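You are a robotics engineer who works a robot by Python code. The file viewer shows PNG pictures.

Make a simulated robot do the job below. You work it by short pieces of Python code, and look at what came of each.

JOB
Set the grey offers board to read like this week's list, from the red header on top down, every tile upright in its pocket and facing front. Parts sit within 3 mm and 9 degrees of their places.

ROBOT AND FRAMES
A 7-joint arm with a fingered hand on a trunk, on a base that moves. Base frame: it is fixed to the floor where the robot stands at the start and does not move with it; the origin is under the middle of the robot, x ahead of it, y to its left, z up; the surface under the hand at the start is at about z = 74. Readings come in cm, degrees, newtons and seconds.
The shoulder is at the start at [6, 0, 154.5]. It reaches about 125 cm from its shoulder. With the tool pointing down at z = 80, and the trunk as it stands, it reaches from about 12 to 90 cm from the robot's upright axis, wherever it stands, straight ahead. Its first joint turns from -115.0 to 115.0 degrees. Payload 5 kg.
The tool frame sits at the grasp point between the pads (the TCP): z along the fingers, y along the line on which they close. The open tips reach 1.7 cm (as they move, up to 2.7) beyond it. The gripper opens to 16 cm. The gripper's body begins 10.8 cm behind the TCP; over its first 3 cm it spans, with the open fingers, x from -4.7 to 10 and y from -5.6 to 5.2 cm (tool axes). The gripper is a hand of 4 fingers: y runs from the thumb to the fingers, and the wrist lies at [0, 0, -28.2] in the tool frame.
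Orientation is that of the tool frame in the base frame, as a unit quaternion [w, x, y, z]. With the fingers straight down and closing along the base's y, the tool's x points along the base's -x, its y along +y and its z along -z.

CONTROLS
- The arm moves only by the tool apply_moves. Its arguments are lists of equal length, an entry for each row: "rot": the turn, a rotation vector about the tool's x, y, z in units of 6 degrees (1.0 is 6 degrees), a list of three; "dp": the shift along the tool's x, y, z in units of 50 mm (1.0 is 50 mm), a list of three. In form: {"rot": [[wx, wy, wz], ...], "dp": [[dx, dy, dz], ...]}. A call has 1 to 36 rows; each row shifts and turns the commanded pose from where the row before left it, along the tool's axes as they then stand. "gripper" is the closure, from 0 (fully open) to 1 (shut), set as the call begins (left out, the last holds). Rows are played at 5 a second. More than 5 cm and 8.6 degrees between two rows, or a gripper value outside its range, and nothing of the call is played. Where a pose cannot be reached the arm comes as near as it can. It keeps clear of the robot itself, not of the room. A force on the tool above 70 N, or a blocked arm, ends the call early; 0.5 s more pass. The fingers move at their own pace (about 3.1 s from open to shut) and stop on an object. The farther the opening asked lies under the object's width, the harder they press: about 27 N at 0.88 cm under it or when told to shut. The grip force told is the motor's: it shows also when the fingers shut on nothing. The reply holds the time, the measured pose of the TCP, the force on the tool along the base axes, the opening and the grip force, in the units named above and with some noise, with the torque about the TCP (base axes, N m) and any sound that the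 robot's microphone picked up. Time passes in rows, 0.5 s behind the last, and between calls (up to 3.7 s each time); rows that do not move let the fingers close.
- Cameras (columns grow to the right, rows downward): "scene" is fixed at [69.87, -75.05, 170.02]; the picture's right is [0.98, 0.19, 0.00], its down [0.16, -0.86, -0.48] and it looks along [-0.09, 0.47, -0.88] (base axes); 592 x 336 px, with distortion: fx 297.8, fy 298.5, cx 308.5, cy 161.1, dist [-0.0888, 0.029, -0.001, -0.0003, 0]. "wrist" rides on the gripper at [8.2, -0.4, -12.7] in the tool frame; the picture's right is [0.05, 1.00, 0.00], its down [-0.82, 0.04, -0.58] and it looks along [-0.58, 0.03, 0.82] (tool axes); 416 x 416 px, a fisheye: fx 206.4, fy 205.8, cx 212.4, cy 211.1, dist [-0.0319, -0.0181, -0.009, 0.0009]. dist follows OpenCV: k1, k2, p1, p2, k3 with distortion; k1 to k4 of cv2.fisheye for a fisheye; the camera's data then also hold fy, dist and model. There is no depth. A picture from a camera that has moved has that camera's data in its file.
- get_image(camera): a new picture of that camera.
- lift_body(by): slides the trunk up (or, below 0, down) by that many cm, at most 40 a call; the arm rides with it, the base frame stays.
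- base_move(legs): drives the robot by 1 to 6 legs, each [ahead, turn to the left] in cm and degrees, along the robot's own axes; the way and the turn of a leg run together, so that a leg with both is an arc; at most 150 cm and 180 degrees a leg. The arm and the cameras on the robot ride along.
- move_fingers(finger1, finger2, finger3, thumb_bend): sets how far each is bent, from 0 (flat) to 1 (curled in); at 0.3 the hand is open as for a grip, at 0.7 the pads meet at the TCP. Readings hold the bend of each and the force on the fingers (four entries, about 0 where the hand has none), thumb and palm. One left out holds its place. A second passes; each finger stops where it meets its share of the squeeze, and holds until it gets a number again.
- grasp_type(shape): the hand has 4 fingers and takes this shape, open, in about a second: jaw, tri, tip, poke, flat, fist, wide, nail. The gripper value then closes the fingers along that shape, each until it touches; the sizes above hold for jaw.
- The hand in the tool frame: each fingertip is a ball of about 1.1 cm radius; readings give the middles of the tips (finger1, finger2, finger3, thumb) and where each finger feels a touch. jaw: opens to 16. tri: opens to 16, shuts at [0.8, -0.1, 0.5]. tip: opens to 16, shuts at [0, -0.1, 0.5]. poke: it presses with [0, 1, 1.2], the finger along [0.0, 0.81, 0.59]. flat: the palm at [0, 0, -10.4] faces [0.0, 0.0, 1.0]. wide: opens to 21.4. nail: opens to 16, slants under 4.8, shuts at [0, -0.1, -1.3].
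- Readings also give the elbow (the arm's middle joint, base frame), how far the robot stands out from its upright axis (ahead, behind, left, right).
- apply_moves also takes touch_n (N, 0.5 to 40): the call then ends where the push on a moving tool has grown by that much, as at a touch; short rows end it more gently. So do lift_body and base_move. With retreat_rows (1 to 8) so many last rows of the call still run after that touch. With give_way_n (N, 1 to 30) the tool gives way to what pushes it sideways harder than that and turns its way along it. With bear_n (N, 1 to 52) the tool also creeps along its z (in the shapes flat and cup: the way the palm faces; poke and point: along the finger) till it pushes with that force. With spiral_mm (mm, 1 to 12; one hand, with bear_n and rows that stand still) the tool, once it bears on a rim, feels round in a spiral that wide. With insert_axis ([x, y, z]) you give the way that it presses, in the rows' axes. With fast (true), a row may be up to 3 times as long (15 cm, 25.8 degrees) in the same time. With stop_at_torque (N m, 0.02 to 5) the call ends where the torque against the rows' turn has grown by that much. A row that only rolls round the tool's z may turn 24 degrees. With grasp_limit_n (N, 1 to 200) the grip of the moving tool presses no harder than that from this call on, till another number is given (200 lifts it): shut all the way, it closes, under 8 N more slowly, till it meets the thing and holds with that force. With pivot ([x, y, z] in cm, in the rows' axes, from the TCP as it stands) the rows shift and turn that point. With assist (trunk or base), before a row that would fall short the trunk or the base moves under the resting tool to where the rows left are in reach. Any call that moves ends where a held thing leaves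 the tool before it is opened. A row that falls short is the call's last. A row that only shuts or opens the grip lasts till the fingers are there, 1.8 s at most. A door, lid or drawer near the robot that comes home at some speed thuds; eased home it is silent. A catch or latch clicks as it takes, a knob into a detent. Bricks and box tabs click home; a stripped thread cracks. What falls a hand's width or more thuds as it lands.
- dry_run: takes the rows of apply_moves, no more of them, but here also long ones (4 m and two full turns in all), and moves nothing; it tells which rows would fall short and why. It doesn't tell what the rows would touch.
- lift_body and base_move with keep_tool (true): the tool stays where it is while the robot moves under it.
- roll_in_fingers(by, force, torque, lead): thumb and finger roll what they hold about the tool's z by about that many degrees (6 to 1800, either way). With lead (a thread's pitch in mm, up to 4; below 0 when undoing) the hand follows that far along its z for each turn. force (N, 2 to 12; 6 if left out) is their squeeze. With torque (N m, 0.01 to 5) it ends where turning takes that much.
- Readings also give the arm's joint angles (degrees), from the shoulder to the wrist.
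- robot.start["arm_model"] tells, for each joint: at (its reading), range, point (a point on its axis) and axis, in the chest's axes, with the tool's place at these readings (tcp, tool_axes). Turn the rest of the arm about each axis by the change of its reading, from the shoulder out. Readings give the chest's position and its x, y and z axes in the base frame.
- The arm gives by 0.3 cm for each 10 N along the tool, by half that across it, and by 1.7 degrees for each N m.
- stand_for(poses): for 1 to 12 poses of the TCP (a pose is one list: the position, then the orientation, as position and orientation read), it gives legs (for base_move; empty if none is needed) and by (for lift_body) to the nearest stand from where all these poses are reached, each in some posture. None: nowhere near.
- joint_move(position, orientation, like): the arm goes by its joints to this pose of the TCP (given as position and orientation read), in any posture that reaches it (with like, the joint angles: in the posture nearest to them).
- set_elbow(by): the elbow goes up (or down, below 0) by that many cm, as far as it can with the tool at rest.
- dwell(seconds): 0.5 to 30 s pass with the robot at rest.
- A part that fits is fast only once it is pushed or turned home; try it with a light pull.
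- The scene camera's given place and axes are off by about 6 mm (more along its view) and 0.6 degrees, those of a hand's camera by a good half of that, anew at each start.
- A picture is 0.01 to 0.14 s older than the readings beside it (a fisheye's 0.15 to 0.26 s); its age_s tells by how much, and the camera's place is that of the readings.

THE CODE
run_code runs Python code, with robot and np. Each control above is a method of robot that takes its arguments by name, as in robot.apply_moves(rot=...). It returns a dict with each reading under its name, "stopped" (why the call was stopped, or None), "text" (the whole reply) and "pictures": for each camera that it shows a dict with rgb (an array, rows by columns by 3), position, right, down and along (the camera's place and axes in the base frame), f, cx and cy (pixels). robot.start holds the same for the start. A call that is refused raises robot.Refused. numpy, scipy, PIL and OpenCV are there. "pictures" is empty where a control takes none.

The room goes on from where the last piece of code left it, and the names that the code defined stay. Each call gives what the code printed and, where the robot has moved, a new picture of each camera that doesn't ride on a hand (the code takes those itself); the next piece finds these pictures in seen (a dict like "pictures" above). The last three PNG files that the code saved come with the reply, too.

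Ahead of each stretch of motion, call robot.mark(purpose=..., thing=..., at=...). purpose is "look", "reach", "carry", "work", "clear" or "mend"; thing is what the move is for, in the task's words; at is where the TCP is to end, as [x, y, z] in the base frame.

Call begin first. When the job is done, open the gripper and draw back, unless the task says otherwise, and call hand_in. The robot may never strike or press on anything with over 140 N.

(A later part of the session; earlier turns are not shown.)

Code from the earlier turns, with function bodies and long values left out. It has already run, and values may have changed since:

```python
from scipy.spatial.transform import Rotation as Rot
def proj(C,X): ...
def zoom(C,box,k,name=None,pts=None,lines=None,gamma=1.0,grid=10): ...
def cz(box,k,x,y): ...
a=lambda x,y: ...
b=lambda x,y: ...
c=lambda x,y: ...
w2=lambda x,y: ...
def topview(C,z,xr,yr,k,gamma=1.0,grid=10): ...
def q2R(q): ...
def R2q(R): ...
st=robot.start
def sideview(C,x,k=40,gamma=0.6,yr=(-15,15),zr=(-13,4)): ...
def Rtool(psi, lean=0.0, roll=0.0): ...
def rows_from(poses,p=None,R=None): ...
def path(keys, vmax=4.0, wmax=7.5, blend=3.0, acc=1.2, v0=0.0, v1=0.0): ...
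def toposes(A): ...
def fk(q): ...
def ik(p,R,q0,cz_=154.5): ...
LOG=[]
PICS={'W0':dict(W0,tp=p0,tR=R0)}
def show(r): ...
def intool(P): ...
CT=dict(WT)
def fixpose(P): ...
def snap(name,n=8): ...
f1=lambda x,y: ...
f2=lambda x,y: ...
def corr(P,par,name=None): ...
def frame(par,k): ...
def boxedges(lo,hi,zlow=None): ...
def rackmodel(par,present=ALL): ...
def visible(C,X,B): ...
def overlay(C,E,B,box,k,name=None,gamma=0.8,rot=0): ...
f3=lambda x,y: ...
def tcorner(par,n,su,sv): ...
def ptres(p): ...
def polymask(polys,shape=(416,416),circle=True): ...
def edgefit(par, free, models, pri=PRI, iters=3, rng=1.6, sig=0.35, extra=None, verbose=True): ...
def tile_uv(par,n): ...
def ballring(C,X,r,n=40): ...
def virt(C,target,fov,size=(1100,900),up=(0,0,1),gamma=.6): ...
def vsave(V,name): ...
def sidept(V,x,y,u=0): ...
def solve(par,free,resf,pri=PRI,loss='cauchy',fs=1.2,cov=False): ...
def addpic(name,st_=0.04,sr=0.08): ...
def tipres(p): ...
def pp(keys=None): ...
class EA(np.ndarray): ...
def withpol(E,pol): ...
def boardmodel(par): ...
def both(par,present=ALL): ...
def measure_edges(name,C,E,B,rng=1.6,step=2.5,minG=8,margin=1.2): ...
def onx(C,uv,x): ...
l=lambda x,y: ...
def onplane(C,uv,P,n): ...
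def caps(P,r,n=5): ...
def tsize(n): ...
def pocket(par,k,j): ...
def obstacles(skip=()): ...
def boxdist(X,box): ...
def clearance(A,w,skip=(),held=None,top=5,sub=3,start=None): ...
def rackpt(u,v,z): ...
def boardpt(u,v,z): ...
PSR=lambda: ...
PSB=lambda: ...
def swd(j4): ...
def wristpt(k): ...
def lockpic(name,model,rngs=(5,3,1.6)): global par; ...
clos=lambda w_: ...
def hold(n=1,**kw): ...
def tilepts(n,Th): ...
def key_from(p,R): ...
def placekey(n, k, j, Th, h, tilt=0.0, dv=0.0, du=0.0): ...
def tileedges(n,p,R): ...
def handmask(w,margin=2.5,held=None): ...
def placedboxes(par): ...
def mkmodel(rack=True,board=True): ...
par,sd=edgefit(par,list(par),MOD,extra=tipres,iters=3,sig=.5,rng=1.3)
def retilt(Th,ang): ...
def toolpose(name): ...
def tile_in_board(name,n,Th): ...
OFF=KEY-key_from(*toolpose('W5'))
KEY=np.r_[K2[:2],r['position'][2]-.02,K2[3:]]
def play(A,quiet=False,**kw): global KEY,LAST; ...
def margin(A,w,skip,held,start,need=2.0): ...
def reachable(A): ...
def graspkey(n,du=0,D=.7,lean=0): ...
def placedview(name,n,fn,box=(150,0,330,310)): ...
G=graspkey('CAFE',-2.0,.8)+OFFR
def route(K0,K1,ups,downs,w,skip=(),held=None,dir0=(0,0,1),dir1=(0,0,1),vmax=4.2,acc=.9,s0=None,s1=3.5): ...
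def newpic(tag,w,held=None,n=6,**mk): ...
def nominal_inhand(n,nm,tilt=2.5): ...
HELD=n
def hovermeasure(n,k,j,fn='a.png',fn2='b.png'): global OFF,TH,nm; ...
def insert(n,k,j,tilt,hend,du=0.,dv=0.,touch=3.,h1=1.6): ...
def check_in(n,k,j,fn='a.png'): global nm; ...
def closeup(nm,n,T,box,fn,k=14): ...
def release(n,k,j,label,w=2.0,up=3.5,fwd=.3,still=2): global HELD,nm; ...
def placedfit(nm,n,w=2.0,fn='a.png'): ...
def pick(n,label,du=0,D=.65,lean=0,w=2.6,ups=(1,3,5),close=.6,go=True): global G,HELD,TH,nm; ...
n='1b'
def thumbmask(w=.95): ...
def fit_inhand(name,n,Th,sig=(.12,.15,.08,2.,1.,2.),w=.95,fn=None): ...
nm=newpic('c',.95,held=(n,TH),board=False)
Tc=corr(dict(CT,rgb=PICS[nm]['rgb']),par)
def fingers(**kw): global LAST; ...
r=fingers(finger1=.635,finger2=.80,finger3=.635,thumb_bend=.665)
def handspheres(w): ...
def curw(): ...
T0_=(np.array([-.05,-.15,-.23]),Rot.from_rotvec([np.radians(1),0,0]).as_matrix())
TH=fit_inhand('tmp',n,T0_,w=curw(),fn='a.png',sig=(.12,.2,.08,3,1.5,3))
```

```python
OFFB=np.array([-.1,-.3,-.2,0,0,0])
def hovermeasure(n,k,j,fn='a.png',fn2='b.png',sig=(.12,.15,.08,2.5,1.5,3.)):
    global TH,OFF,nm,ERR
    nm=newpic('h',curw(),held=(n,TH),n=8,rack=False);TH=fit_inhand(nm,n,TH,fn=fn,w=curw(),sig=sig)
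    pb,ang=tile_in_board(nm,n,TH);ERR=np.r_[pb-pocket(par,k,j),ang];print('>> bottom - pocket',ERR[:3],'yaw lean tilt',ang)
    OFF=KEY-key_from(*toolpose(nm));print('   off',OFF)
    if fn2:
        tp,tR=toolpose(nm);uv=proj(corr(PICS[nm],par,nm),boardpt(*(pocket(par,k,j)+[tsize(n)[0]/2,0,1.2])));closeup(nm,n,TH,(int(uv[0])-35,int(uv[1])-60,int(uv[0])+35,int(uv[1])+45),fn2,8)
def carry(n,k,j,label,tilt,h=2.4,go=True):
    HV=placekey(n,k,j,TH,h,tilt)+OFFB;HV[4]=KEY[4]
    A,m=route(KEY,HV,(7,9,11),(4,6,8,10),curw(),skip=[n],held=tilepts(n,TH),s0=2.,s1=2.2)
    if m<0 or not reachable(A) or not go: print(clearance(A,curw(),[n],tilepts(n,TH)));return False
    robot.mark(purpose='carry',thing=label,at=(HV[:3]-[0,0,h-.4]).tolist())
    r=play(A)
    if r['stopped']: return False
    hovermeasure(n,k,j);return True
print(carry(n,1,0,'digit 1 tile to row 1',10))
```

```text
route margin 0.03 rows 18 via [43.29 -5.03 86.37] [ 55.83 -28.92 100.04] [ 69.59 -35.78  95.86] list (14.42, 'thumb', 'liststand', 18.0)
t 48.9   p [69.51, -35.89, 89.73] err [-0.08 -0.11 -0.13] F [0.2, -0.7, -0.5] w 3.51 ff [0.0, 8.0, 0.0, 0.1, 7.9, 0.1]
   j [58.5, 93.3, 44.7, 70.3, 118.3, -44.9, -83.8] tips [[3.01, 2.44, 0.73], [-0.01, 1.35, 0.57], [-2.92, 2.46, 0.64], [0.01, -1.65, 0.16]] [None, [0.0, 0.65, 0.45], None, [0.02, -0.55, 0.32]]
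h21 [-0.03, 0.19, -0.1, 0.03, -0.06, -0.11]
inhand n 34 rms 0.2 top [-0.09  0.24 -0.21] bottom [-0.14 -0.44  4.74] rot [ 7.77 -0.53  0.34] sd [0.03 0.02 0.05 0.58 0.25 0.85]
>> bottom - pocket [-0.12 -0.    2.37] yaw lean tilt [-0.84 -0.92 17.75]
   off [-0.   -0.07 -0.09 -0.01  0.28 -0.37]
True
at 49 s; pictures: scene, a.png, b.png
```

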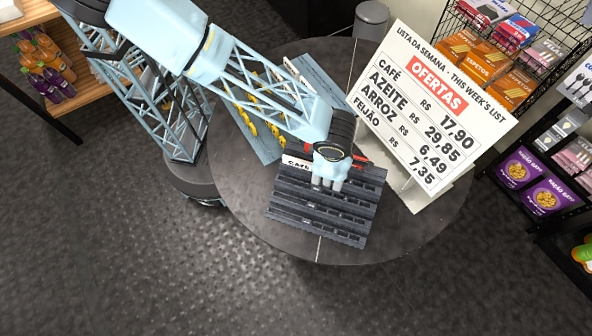

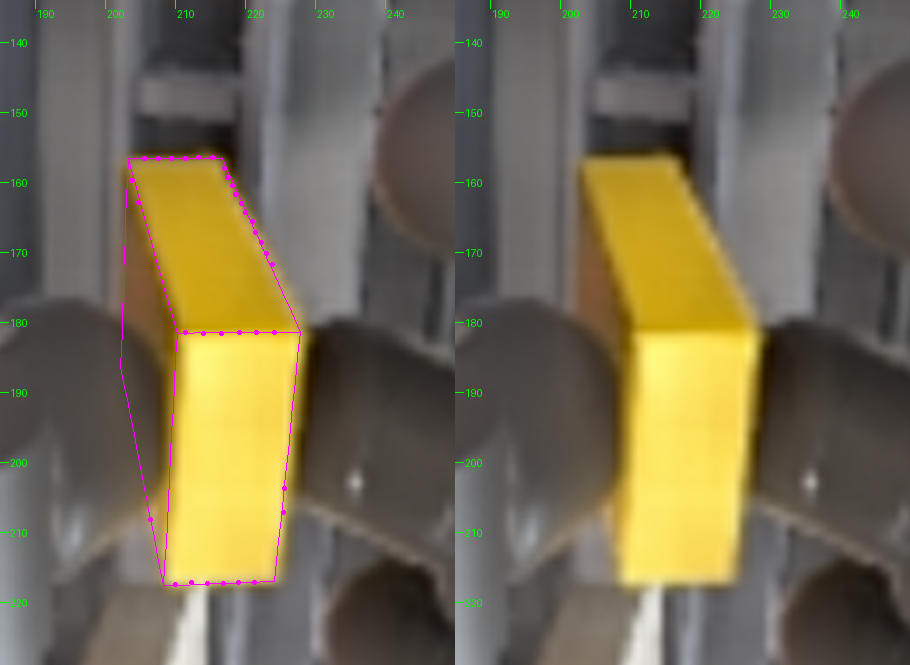

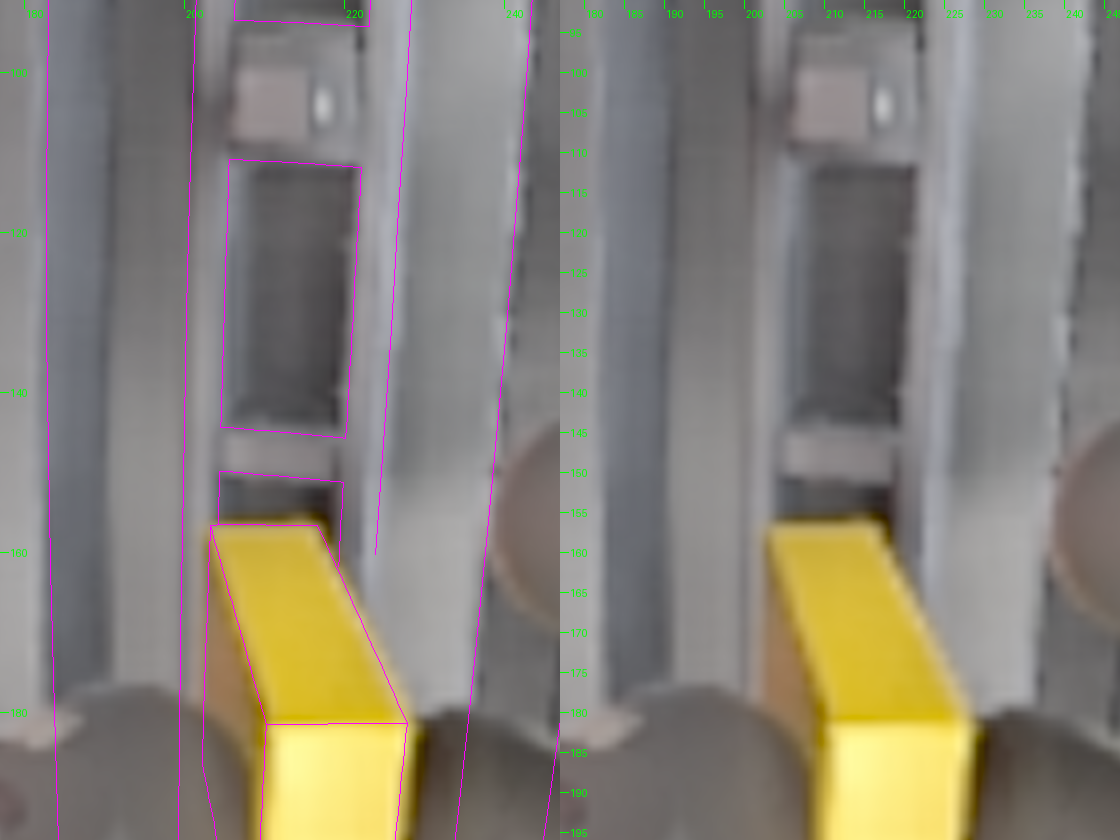

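```python
r=fingers(finger2=.85,thumb_bend=.64)
TH=(np.array([-.09,-.35,-.21]),Rot.from_rotvec(np.radians([2,-.5,0])).as_matrix())
snap('tmp',6);zoom(PICS['tmp'],(80,110,350,260),5,'c.png',grid=20,gamma=.8)
TH=fit_inhand('tmp',n,TH,w=curw(),fn='a.png',sig=(.12,.3,.08,5,1.5,3))
```

```text
t 50.2 None p [69.5, -35.9, 89.77] w 4.15 gf 3.8 ff [0.0, 4.2, 0.0, 0.0, 4.0, 0.1] bend [0.63, 0.71, 0.63, 0.64] 
   tips [[3.01, 2.44, 0.73], [-0.04, 0.79, 0.4], [-2.92, 2.46, 0.64], [0.0, -2.34, 0.26]] [None, [0.0, -0.08, 0.45], None, [0.02, -1.29, 0.12]]
inhand n 66 rms 0.21 top [-0.11 -0.64 -0.26] bottom [-0.14 -0.39  4.74] rot [-2.93 -0.36  0.68] sd [0.03 0.01 0.05 0.19 0.27 0.28]
at 50 s; pictures: scene, c.png, a.png
```

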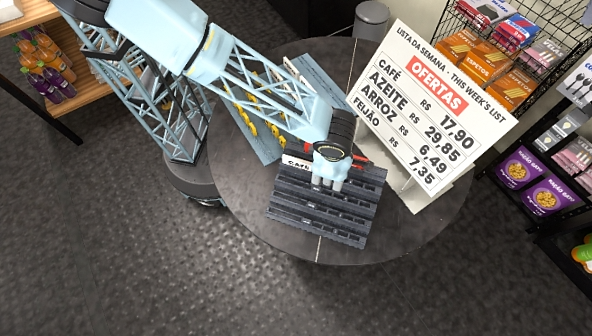

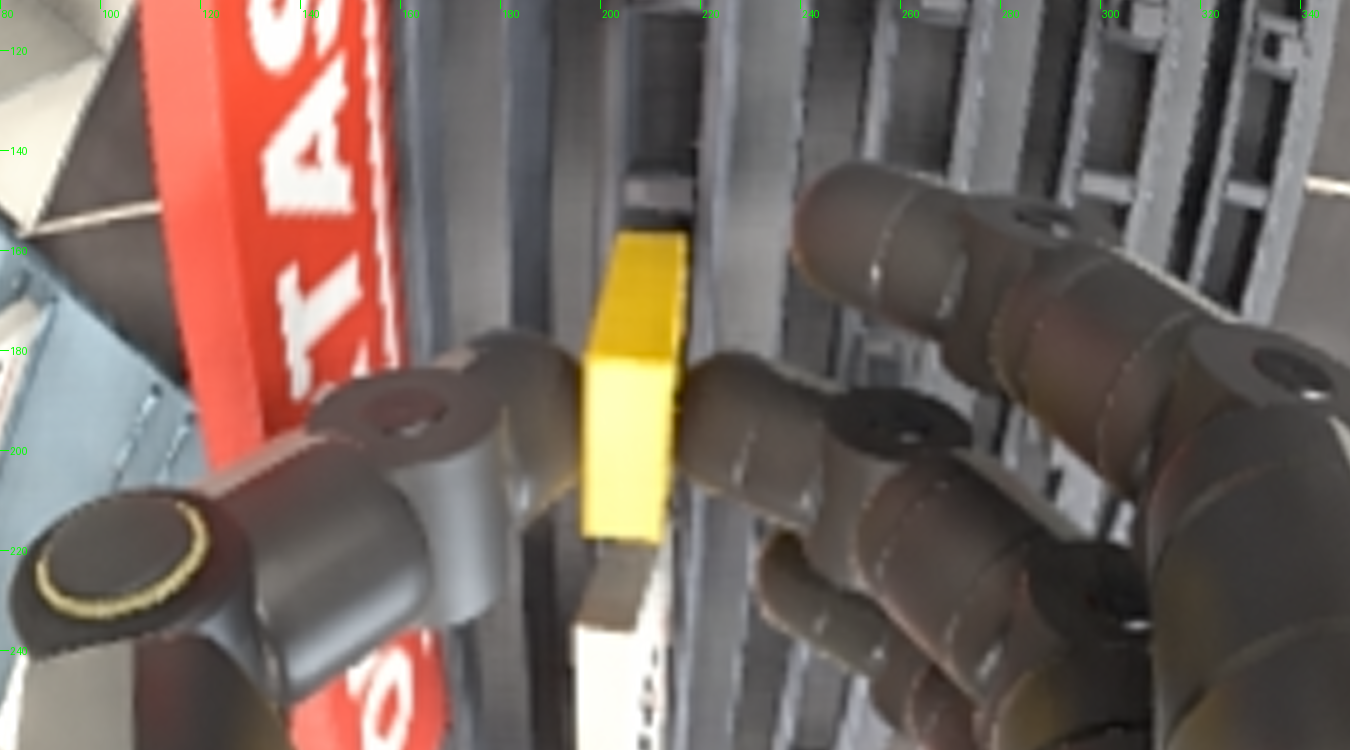

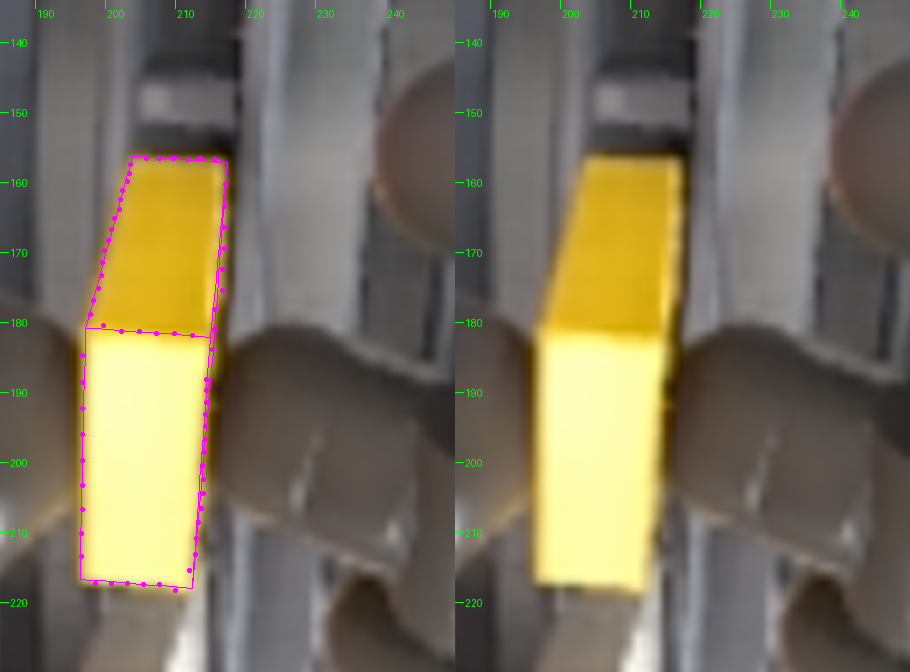

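```python
def footkey(n,k,j,h,roll,du=0.,dv=0.):
    # keep the hand's roll; square the tile in yaw and lean; foot h above the pocket floor
    tl=roll+np.degrees(Rot.from_matrix(TH[1]).as_rotvec())[0];return placekey(n,k,j,TH,h,tl,dv=dv,du=du)
def thumbclear(K,w=None): return [x for x in clearance([K],w or curw(),[n],start=K,top=3)]
for h in (1.55,.7,.4,.1): print(h,thumbclear(footkey(n,1,0,h,10,dv=.04)))
def zoff(): o_=OFF.copy();o_[2]=KEY[2]-LAST['position'][2]-.1;return o_
K1=footkey(n,1,0,1.6,10,dv=.01)+zoff();print(K1-KEY)
r=play([KEY+(K1-KEY)*[1,1,.55,1,1,1],K1,K1]);hovermeasure(n,1,0,sig=(.12,.3,.08,5,1.5,3))
```

```text
1.55 [(0.84, 'thumb', 'PHDR', 0.0), (2.13, 'thumb', 'board1', 0.0), (2.53, 'f2', 'board4', 0.0)]
0.7 [(0.48, 'thumb', 'PHDR', 0.0), (1.61, 'thumb', 'board1', 0.0), (1.76, 'thumb', 'board0', 0.0)]
0.4 [(0.36, 'thumb', 'PHDR', 0.0), (1.47, 'thumb', 'board1', 0.0), (1.49, 'thumb', 'board0', 0.0)]
0.1 [(0.23, 'thumb', 'PHDR', 0.0), (1.22, 'thumb', 'board0', 0.0), (1.35, 'thumb', 'board1', 0.0)]
[ 0.09  0.05 -0.69  1.11  0.74  0.01]
t 50.9   p [69.63, -35.73, 89.13] err [-0.06  0.01 -0.04] F [0.0, -0.8, -0.5] w 3.82 ff [0.0, 7.4, 0.0, 0.1, 7.2, 0.1]
   j [58.5, 94.0, 44.8, 69.8, 117.9, -44.6, -85.0] tips [[3.01, 2.44, 0.73], [0.04, 1.13, 0.47], [-2.92, 2.46, 0.64], [-0.07, -1.85, 0.28]] [None, [0.08, 0.38, 0.56], None, [0.02, -0.97, 0.28]]
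h22 [-0.1, 0.16, -0.16, -0.07, 0.01, -0.14]
inhand n 23 rms 0.12 top [-0.1  -0.66 -0.25] bottom [-0.15 -0.58  4.75] rot [-0.89 -0.54 -0.81] sd [0.03 0.17 0.05 2.34 0.26 1.15]
>> bottom - pocket [0.03 0.33 1.77] yaw lean tilt [ 1.53 -0.14  9.12]
   off [-0.07 -0.19 -0.16 -0.01  0.48 -0.39]
at 51 s; pictures: scene, a.png, b.png
```

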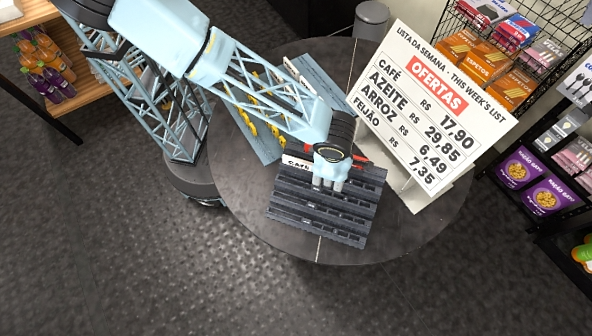

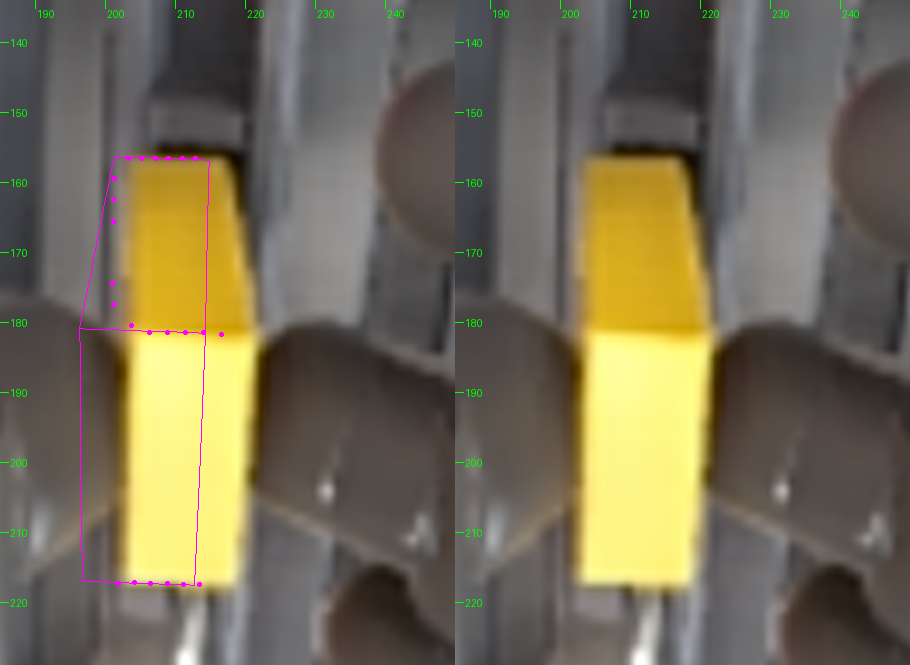

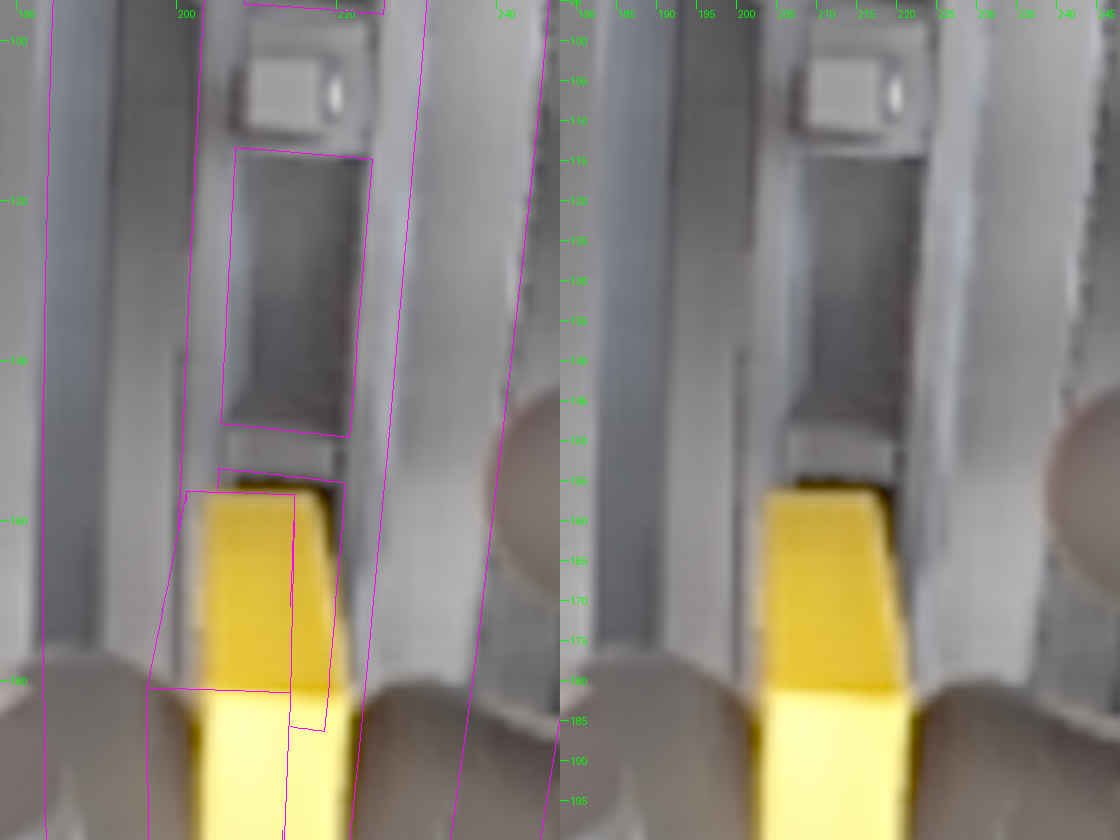

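```python
def reinit(n,Th):
    t=LAST['fingertips'];yt=(t[3][1]+t[1][1])/2+.17;H_=tsize(n)[2];foot=Th[0]+Th[1][:,2]*H_
    rv=np.degrees(Rot.from_matrix(Th[1]).as_rotvec());rv[0]=np.degrees(np.arcsin((yt-foot[1])/(foot[2]-.4)));R=Rot.from_rotvec(np.radians(rv)).as_matrix();return foot-R[:,2]*H_,R
def hovermeasure(n,k,j,fn='a.png',fn2='b.png',sig=(.12,.25,.08,4,1.5,3.),new=True):
    global TH,OFF,nm,ERR
    TH=reinit(n,TH)
    if new: nm=newpic('h',curw(),held=(n,TH),n=8,rack=False)
    TH=fit_inhand(nm,n,TH,fn=fn,w=curw(),sig=sig)
    pb,ang=tile_in_board(nm,n,TH);ERR=np.r_[pb-pocket(par,k,j),ang];print('>> bottom - pocket',ERR[:3],'yaw lean tilt',ang)
    OFF=KEY-key_from(*toolpose(nm));print('   off',OFF)
    if fn2:
        tp,tR=toolpose(nm);uv=proj(corr(PICS[nm],par,nm),boardpt(*(pocket(par,k,j)+[tsize(n)[0]/2,0,1.2])));closeup(nm,n,TH,(int(uv[0])-35,int(uv[1])-60,int(uv[0])+35,int(uv[1])+45),fn2,8)
TH=(np.array([-.11,-.64,-.26]),Rot.from_rotvec(np.radians([-2.9,-.4,.5])).as_matrix())
hovermeasure(n,1,0,new=False)
for h in (.7,.4,.1): print(h,thumbclear(footkey(n,1,0,h,10,dv=.05)))
```

```text
inhand n 54 rms 0.17 top [-0.11 -0.17 -0.23] bottom [-0.14 -0.34  4.76] rot [ 1.96 -0.4  -0.43] sd [0.03 0.01 0.05 0.2  0.24 0.35]
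>> bottom - pocket [0.03 0.1  1.71] yaw lean tilt [ 1.15 -0.06 11.97]
   off [-0.07 -0.19 -0.16 -0.01  0.48 -0.39]
0.7 [(0.69, 'thumb', 'PHDR', 0.0), (1.92, 'thumb', 'board0', 0.0), (1.97, 'thumb', 'board1', 0.0)]
0.4 [(0.54, 'thumb', 'PHDR', 0.0), (1.66, 'thumb', 'board0', 0.0), (1.85, 'thumb', 'board1', 0.0)]
0.1 [(0.42, 'thumb', 'PHDR', 0.0), (1.42, 'thumb', 'board0', 0.0), (1.73, 'f2', 'board3', 0.0)]
at 51 s; pictures: a.png, b.png
```

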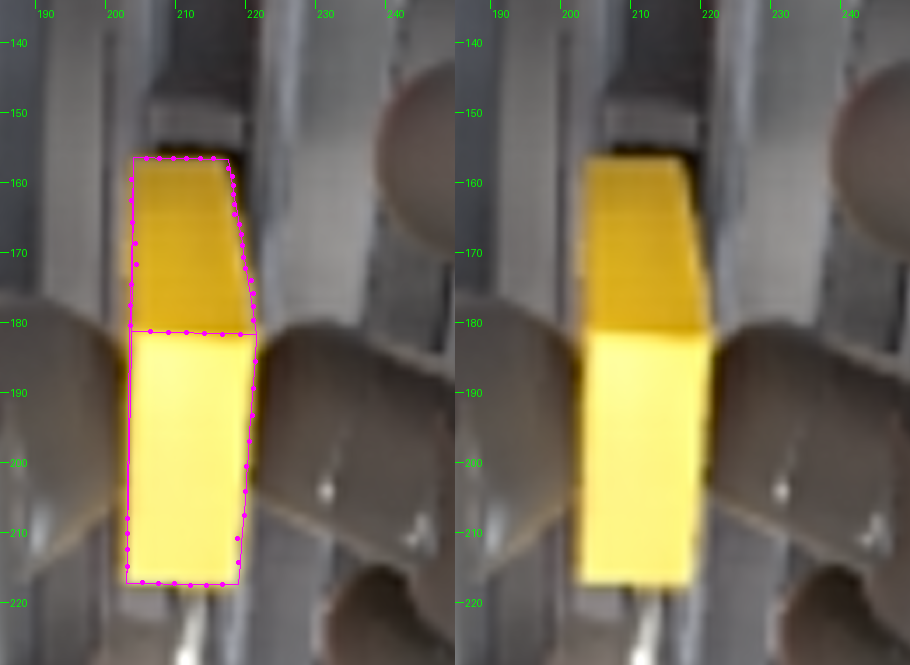

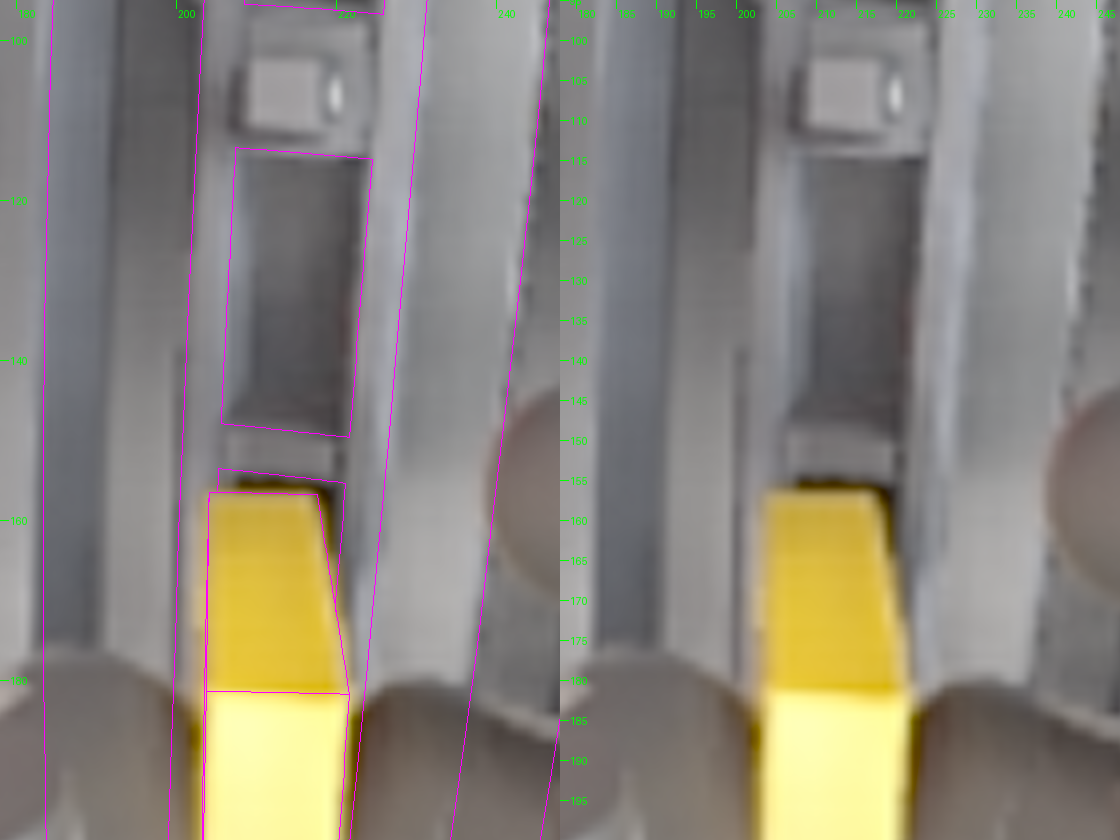

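```python
def descend(n,k,j,tilt,hend,touch=2.5,dv=-.02,du=0.):
    off=zoff();h0=ERR[2]+OFF[2]-off[2];tt=np.tan(np.radians(tilt))
    hs=[max(h0-.17,1.45),max(min(h0-.35,1.5),1.3)];hs+=list(np.linspace(hs[-1],hend,int(np.ceil((hs[-1]-hend)/.27))+1)[1:])
    A=np.array([placekey(n,k,j,TH,h,tilt,du=du,dv=dv+(max(1.1-h,0))*(.5*tt+.03))+off for h in hs])
    print('first step',A[0]-KEY,'end clearance',thumbclear(A[-1]-off))
    r=play(A,touch_n=touch);hovermeasure(n,k,j,fn2=None,sig=(.12,.25,.15,4,2,3));return r
r=descend(n,1,0,10.5,.4)
zoom(PICS[nm],(80,110,350,260),5,'c.png',grid=20,gamma=.8)
```

```text
first step [-0.06  0.01 -0.14 -1.15  0.07 -1.47] end clearance [(0.29, 'thumb', 'PHDR', 0.0), (1.57, 'thumb', 'board0', 0.0), (1.72, 'thumb', 'board1', 0.0)]
t 52.4   p [69.7, -35.56, 87.93] err [ 0.06  0.08 -0.05] F [0.1, -0.3, 1.1] w 3.82 ff [0.0, 7.7, 0.1, 0.0, 7.5, 0.0]
   j [57.5, 94.1, 43.3, 70.1, 116.4, -42.5, -81.6] tips [[3.01, 2.44, 0.73], [0.04, 1.13, 0.47], [-2.92, 2.46, 0.64], [0.1, -1.89, 0.24]] [None, [-0.09, 0.22, 0.49], None, [0.02, -0.89, 0.25]]
h23 [0.02, 0.11, -0.0, -0.05, -0.05, -0.05]
inhand n 52 rms 0.2 top [-0.18 -0.13 -0.08] bottom [-0.47 -0.35  4.9 ] rot [ 2.47 -3.33 -0.09] sd [0.04 0.01 0.06 0.23 0.31 0.36]
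>> bottom - pocket [-0.31  0.12  0.37] yaw lean tilt [-0.49 -2.63 11.01]
   off [-0.05 -0.21 -0.17  0.08  0.12 -0.37]
at 52 s; pictures: scene, a.png, c.png
```

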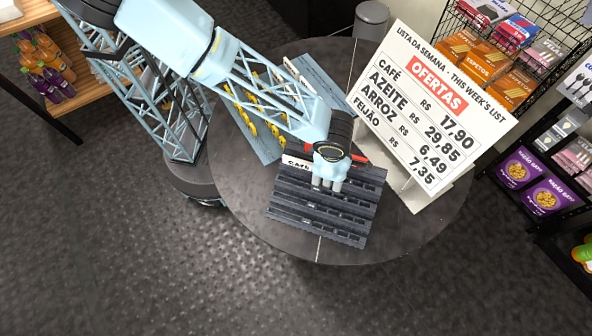

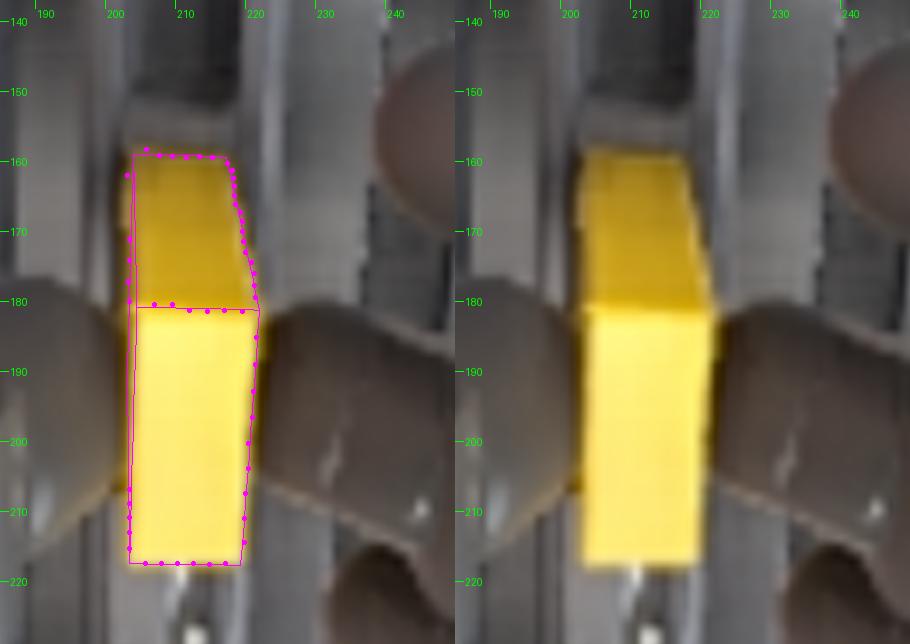

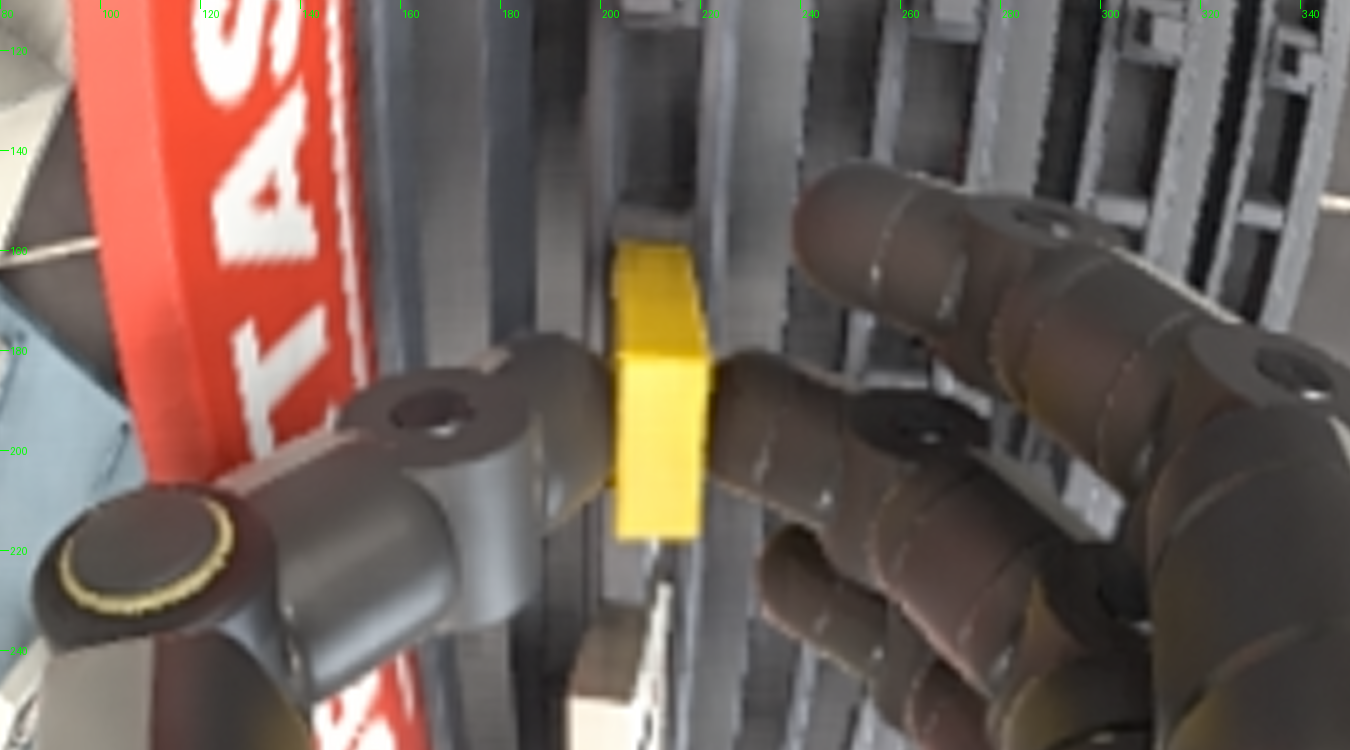

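```python
r=release(n,1,0,'digit 1 tile',w=1.8,up=3.5,fwd=.5);placedfit(nm,n)
```

```text
release clearance [(0.29, 'thumb', 'PHDR', 0.0), (1.5, 'f3', 'board4', 0.0)]
t 54.1   p [69.78, -36.03, 91.25] err [ 0.21  0.11 -0.23] F [0.1, 0.2, 0.0] w 1.79 ff [0.1, 0.0, 0.1, 0.1, 0.0, 0.0]
r24 [-0.04, 0.11, 0.19, -0.06, -0.13, -0.13]
at 54 s; pictures: scene, a.png
```

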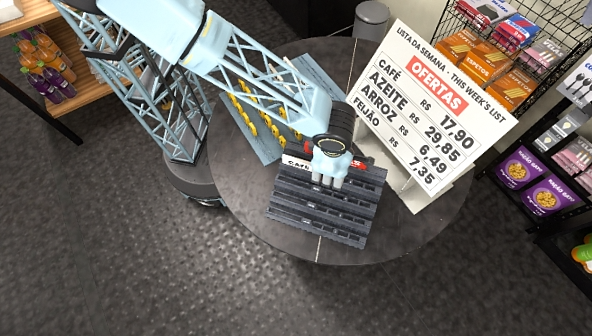

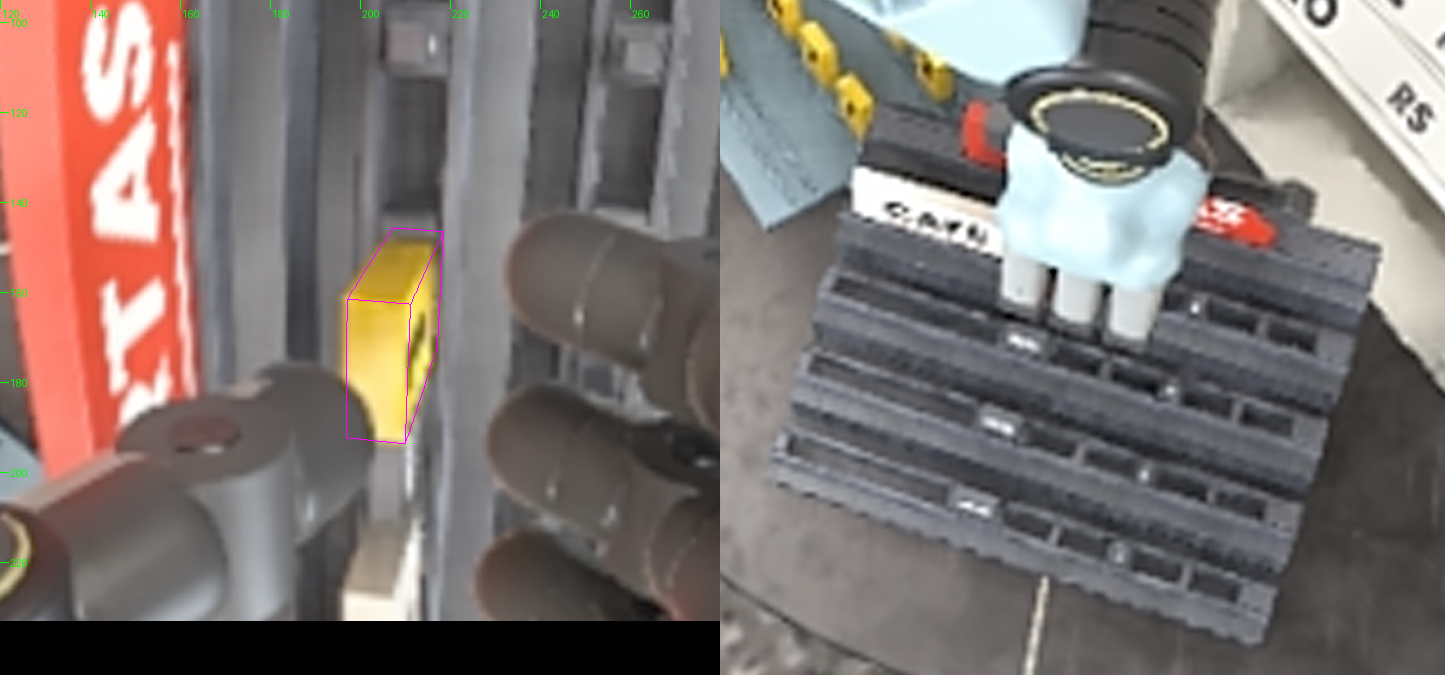

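```python
def graspkey(n,du=0,D=.7,lean=0,y=None,roll=None):
    dig=len(n)<3;y=(-.15 if dig else .03) if y is None else y;roll=(-2.5 if dig else -3.5) if roll is None else roll
    u,v,wd,zt=tile_uv(par,n);R=Rtool(PSR(),lean,roll);return np.r_[rackpt(u+du,v,zt-D)-R@[0,y,.5],PSR(),lean,roll]
OFFR=np.array([-.1,-.2,-.12,0,0,0])
def pick(n,label,du=0,D=.68,lean=0,w=2.6,ups=(1,3,5,8),go=True,thumb=.64):
    global nm,TH,HELD,G
    G=graspkey(n,du,D,lean)+OFFR;A,m=route(KEY,G,ups,(7,9,12),w)
    print('at grasp',[x for x in clearance([G-OFFR],w,start=G-OFFR,top=12) if x[2]!=n][:4])
    if m<0 or not reachable(A) or not go: print(clearance(A,w,top=8));return False
    robot.mark(purpose='reach',thing=label,at=G[:3].tolist())
    r=play(A,gripper=clos(w),quiet=True)
    if r['stopped']: return False
    nm=newpic('g',w,board=False);tp,tR=toolpose(nm);o,R=frame(par,'r');e=(tp-(G-OFFR)[:3])@R;e[2]=r['position'][2]+.05-(G-OFFR)[2];print('grasp err uvz',e,key_from(tp,tR)[3:]-G[3:])
    if abs(e).max()>.55: return False
    if abs(e[0])>.4 or abs(e[1])>.3 or abs(e[2])>.22: play([KEY+np.r_[R@np.where(abs(e)>.13,-e,0),0,0,0]],quiet=True)
    return close(n,thumb)
def close(n,thumb=.64):
    global nm,TH,HELD
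    r=fingers(finger2=.85,thumb_bend=thumb) if len(n)<3 else hold(1,gripper=clos(.6))
    HELD=n;u,v,wd,zt=tile_uv(par,n)
    def nominal():
        tp,tR=toolpose(nm);return reinit(n,(tR.T@(rackpt(u,v,zt)-tp),tR.T@Rtool(PSR())))
    nm=newpic('c',curw(),held=(n,nominal()),board=False);TH=nominal();TH=fit_inhand(nm,n,TH,fn='c.png',w=curw(),sig=(.12,.2,.08,3,1.5,3))
    return r['finger forces'][4]>2.5
def carry(n,k,j,label,roll,h=1.8,go=True,tin=None,lat=None):
    # expected in-hand pose once the pinch has settled: same foot, tilt tin
    tin=(2. if len(n)<3 else 4.) if tin is None else tin;H_=tsize(n)[2];foot=TH[0]+TH[1][:,2]*H_
    if len(n)>2: foot[1]=.08-(foot[2]-.4)*np.sin(np.radians(tin))
    rv=np.degrees(Rot.from_matrix(TH[1]).as_rotvec());rv[0]=tin;Rx=Rot.from_rotvec(np.radians(rv)).as_matrix();T=(foot-Rx[:,2]*H_,Rx)
    HV=placekey(n,k,j,T,h,roll+tin)+OFFB
    A,m=route(KEY,HV,(7,9,12),(6.5,8.5,11,14),curw(),skip=[n],held=tilepts(n,T),s0=2.,s1=4.2)
    if m<0 or not reachable(A) or not go: print(clearance(A,curw(),[n],tilepts(n,T),top=8));return False
    robot.mark(purpose='carry',thing=label,at=(HV[:3]-[0,0,h-.4]).tolist())
    r=play(A)
    if r['stopped']: return False
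    hovermeasure(n,k,j);return True
OFFB=np.array([-.04,-.15,-.12,0,0,0])
n='7b';print(pick(n,'digit 7 tile',go=False));print(pick(n,'digit 7 tile',go=False,lean=8))
```

```text
route margin -0.09 rows 18 via [ 69.57 -36.14  99.48] [ 48.46 -37.78 104.23] [ 50.04 -21.45  91.41] list (14.93, 'thumb', 'liststand', 0.0)
at grasp [(0.99, 'f3', '7a', 0.0), (1.26, 'cam', 'PHDR', 0.0), (1.55, 'thumb', '3', 0.0), (1.87, 'f1', 'board0', 0.0)]
[(0.36, 'thumb', '7b', 17.0), (0.96, 'f2', '7b', 17.0), (1.2, 'cam', 'PHDR', 18.0), (1.22, 'f3', '7a', 17.0), (1.4, 'f3', '7b', 17.0), (1.49, 'f1', '7b', 17.0), (1.64, 'thumb', '3', 18.0), (1.91, 'f1', 'board1', 14.0)]
False
route margin -0.1 rows 18 via [ 69.57 -36.14  99.48] [ 48.42 -37.74 104.23] [ 49.99 -21.4   91.4 ] list (14.93, 'thumb', 'liststand', 0.0)
at grasp [(1.03, 'f3', '7a', 0.0), (1.53, 'thumb', '3', 0.0), (1.87, 'f1', 'board0', 0.0), (2.88, 'f3', 'rack', 0.0)]
[(0.36, 'thumb', '7b', 17.0), (0.96, 'f2', '7b', 17.0), (1.25, 'f3', '7a', 16.7), (1.39, 'f3', '7b', 16.7), (1.46, 'f1', '7b', 17.3), (1.63, 'thumb', '3', 18.0), (1.9, 'f1', 'board1', 14.0), (1.91, 'thumb', 'PHDR', 0.0)]
False
at 54 s; pictures: none, as the robot has not moved
```

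```python
def margin(A,w,skip,held,start,need=2.0):
    A=np.array([start]+list(A)); t=np.linspace(0,len(A)-1,(len(A)-1)*2+1); A=np.stack([np.interp(t,np.arange(len(A)),A[:,j]) for j in range(6)],1)
    S_=np.concatenate([v[::2] if k[0] in 'tf' else v for k,v in handspheres(w).items()]+([np.c_[held,np.zeros(len(held))]] if held is not None else []))
    X=np.array([p+S_[:,:3]@R.T for p,R in toposes(A)]);ds=np.linalg.norm(A[:,:3]-A[0,:3],axis=1);de=np.linalg.norm(A[:,:3]-A[-1,:3],axis=1);m=9
    hs=np.linalg.norm(A[:,:2]-A[0,:2],axis=1);he=np.linalg.norm(A[:,:2]-A[-1,:2],axis=1)
    for on,box in obstacles(skip).items():
        if boxdist(A[:,:3],box).min()>(25 if on.startswith('list') else 16): continue
        d=(boxdist(X,box)-S_[:,3]).min(1);nd=need*(1.75 if on.startswith('list') else 1)
        req=np.minimum(nd,np.minimum(min(d[0],nd)*.8-.2+.5*hs+.1*np.maximum(ds-5.5,0),min(d[-1],nd)*.8-.2+.7*he+.1*np.maximum(de-4,0)))
        m=min(m,(d-req).min())
    return m
ok=pick(n,'digit 7 tile',lean=5);print(ok)
```

```text
route margin -0.1 rows 18 via [ 69.57 -36.14  99.48] [ 48.44 -37.75 104.23] [ 50.01 -21.42  91.41] list (14.93, 'thumb', 'liststand', 0.0)
at grasp [(1.01, 'f3', '7a', 0.0), (1.54, 'thumb', '3', 0.0), (1.86, 'f1', 'board0', 0.0), (2.5, 'cam', 'PHDR', 0.0)]
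[(0.36, 'thumb', '7b', 17.0), (0.96, 'f2', '7b', 17.0), (1.24, 'f3', '7a', 16.7), (1.4, 'f3', '7b', 16.7), (1.48, 'f1', '7b', 17.3), (1.64, 'thumb', '3', 18.0), (1.9, 'f1', 'board1', 14.0), (1.91, 'f1', 'board0', 14.3)]
False
at 54 s; pictures: none, as the robot has not moved
```

```python
def margin(A,w,skip,held,start,need=2.0,why=False):
    A=np.array([start]+list(A)); t=np.linspace(0,len(A)-1,(len(A)-1)*2+1); A=np.stack([np.interp(t,np.arange(len(A)),A[:,j]) for j in range(6)],1)
    S_=np.concatenate([v[::2] if k[0] in 'tf' else v for k,v in handspheres(w).items()]+([np.c_[held,np.zeros(len(held))]] if held is not None else []))
    X=np.array([p+S_[:,:3]@R.T for p,R in toposes(A)]);ds=np.linalg.norm(A[:,:3]-A[0,:3],axis=1);de=np.linalg.norm(A[:,:3]-A[-1,:3],axis=1);m=9
    hs=np.linalg.norm(A[:,:2]-A[0,:2],axis=1);he=np.linalg.norm(A[:,:2]-A[-1,:2],axis=1);out=[]
    for on,box in obstacles(skip).items():
        if boxdist(A[:,:3],box).min()>(25 if on.startswith('list') else 16): continue
        d=(boxdist(X,box)-S_[:,3]).min(1);nd=need*(1.75 if on.startswith('list') else 1)
        req=np.minimum(nd,np.minimum(min(d[0],nd)*.8-.2+.5*hs+.1*np.maximum(ds-5.5,0),min(d[-1],nd)*.8-.2+.7*he+.1*np.maximum(de-4,0)))
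        m=min(m,(d-req).min());i=(d-req).argmin();out.append((round(float((d-req)[i]),2),on,float(t[i]),round(float(d[i]),2)))
    if why: print(sorted(out)[:5])
    return m
A,m=route(KEY,G,(8,),(12,),2.6);margin(A,2.6,(),None,KEY,why=True);print(A[:,:3].T)
```

```text
route margin -0.1 rows 18 via [ 69.57 -36.14  99.48] [ 48.44 -37.75 104.23] [ 50.01 -21.42  91.41] list (14.93, 'thumb', 'liststand', 0.0)
[(-0.1, 'board1', 14.0, 1.9), (0.08, 'board0', 14.0, 2.04), (0.27, '7b', 17.0, 0.36), (0.45, '7a', 17.0, 1.24), (0.53, '3', 18.0, 1.64)]
[[ 69.57  69.53  69.15  67.66  64.4   60.6   56.75  52.9   50.05  49.18  49.38  49.65  49.85  49.97  50.01  50.01  50.01  50.01]
 [-36.14 -36.14 -36.17 -36.28 -36.53 -36.82 -37.   -36.37 -34.14 -31.06 -27.97 -25.17 -23.06 -21.81 -21.44 -21.42 -21.42 -21.42]
 [ 92.07  93.5   95.74  98.44 100.54 101.5  102.27 102.43 101.19  98.96  96.54  93.8   90.51  86.79  83.7   81.43  80.    79.41]]
at 54 s; pictures: none, as the robot has not moved
```

```python
margin.__defaults__=(1.8,False)
ok=pick(n,'digit 7 tile',lean=5);print(ok)
```

```text
route margin 0.03 rows 15 via [ 69.57 -36.14  92.48] [ 50.84 -34.56  96.78] [ 50.01 -21.42  91.41] list (14.93, 'thumb', 'liststand', 0.0)
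at grasp [(1.01, 'f3', '7a', 0.0), (1.54, 'thumb', '3', 0.0), (1.86, 'f1', 'board0', 0.0), (2.5, 'cam', 'PHDR', 0.0)]
t 57.9   p [49.91, -21.31, 79.41] err [-0.1   0.11  0.  ] F [0.5, 0.0, -0.1] w 2.51 ff [0.0, 0.0, 0.1, 0.0, 0.0, 0.1]
g25 [0.11, 0.09, -0.06, -0.11, -0.0, -0.13]
grasp err uvz [-0.08 -0.02 -0.07] [0.19 0.   0.01]
t 59.1 None p [49.9, -21.32, 79.4] w 4.35 gf 3.0 ff [0.0, 2.8, 0.0, 0.0, 3.1, 0.1] bend [0.63, 0.73, 0.64, 0.64] 
   tips [[2.96, 2.42, 0.72], [-0.04, 0.53, 0.03], [-2.99, 2.31, 0.65], [-0.04, -2.56, 0.48]] [None, [0.02, -0.38, 0.06], None, [-0.04, -1.64, 0.35]]
c26 [0.05, 0.02, -0.02, -0.09, -0.05, -0.06]
inhand n 56 rms 0.23 top [ 0.08 -0.83 -0.22] bottom [-0.46 -0.2   4.71] rot [-7.25 -6.2   0.27] sd [0.03 0.01 0.05 0.23 0.26 0.42]
True
at 59 s; pictures: scene, c.png
```

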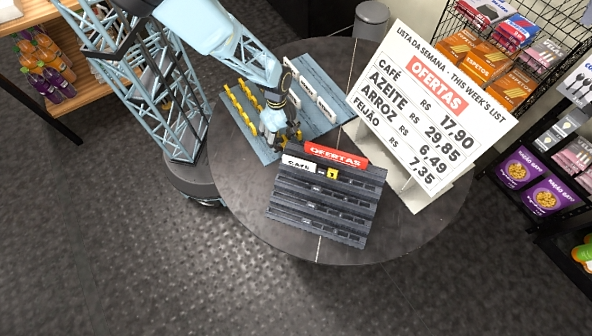

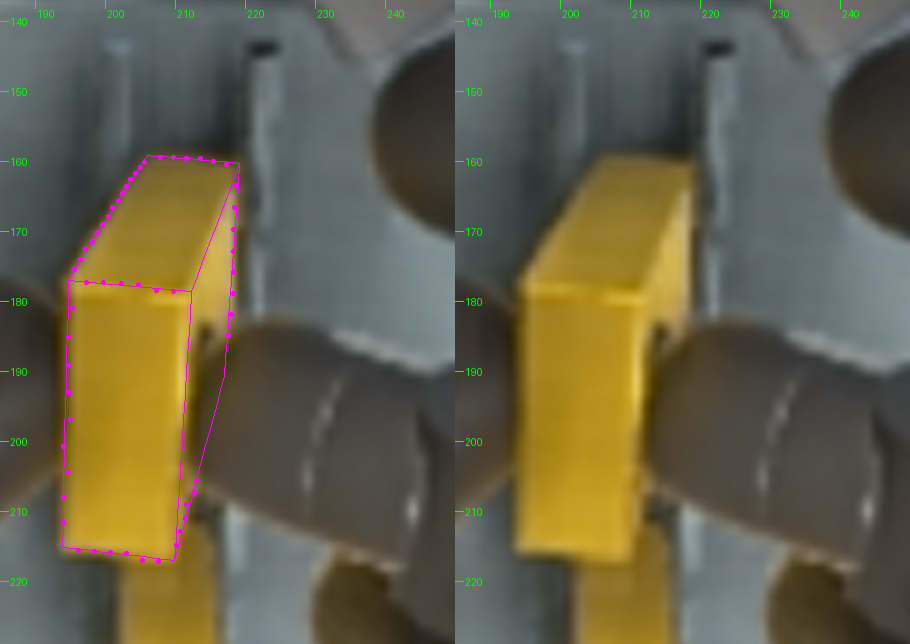

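```python
r=hold(1)
if r['finger forces'][4]>4:
    snap('tmp',4);TH=fit_inhand('tmp',n,reinit(n,TH),w=curw(),fn='c.png',sig=(.12,.25,.08,4,1.5,3))
    print(carry(n,1,1,'digit 7 tile to row 1',8.5))
```

```text
t 59.4   p [49.89, -21.32, 79.4] err [-0.12  0.1  -0.01] F [0.5, 0.3, -0.4] w 4.36 ff [0.0, 3.8, 0.0, 0.1, 4.2, 0.1]
   j [51.3, 92.4, 26.0, 103.3, 54.9, -34.9, 31.1] tips [[2.96, 2.42, 0.72], [-0.04, 0.53, 0.03], [-2.99, 2.31, 0.65], [-0.04, -2.56, 0.48]] [None, [-0.02, -0.43, 0.13], None, [0.0, -1.57, 0.31]]
inhand n 54 rms 0.19 top [ 0.07 -0.97 -0.19] bottom [-0.48 -0.17  4.71] rot [-9.25 -6.36 -0.51] sd [0.03 0.01 0.05 0.22 0.26 0.44]
route margin 0.0 rows 18 via [ 50.01 -21.42  91.41] [ 50.71 -38.38 100.45] [ 73.26 -36.    95.82] list (11.89, 'thumb', 'liststand', 18.0)
t 63.6   p [73.49, -36.04, 89.25] err [ 0.23 -0.04 -0.07] F [-0.1, -0.4, 0.2] w 4.33 ff [0.0, 4.2, 0.1, 0.0, 4.3, 0.0]
   j [57.6, 94.1, 45.2, 69.4, 114.9, -39.0, -80.8] tips [[2.96, 2.42, 0.72], [-0.04, 0.53, 0.03], [-2.99, 2.31, 0.65], [-0.04, -2.56, 0.48]] [None, [0.01, -0.47, 0.12], None, [0.0, -1.64, 0.38]]
h27 [-0.06, 0.05, 0.1, 0.13, -0.07, -0.07]
inhand n 51 rms 0.22 top [ 0.05 -0.97 -0.15] bottom [-0.49  0.04  4.71] rot [-11.7   -6.16   0.41] sd [0.03 0.01 0.06 0.25 0.27 0.53]
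>> bottom - pocket [ 0.06 -0.07  1.65] yaw lean tilt [-1.68 -0.23 -2.76]
   off [-0.14 -0.24  0.    0.07  0.26 -0.37]
True
at 64 s; pictures: scene, c.png, a.png, b.png
```

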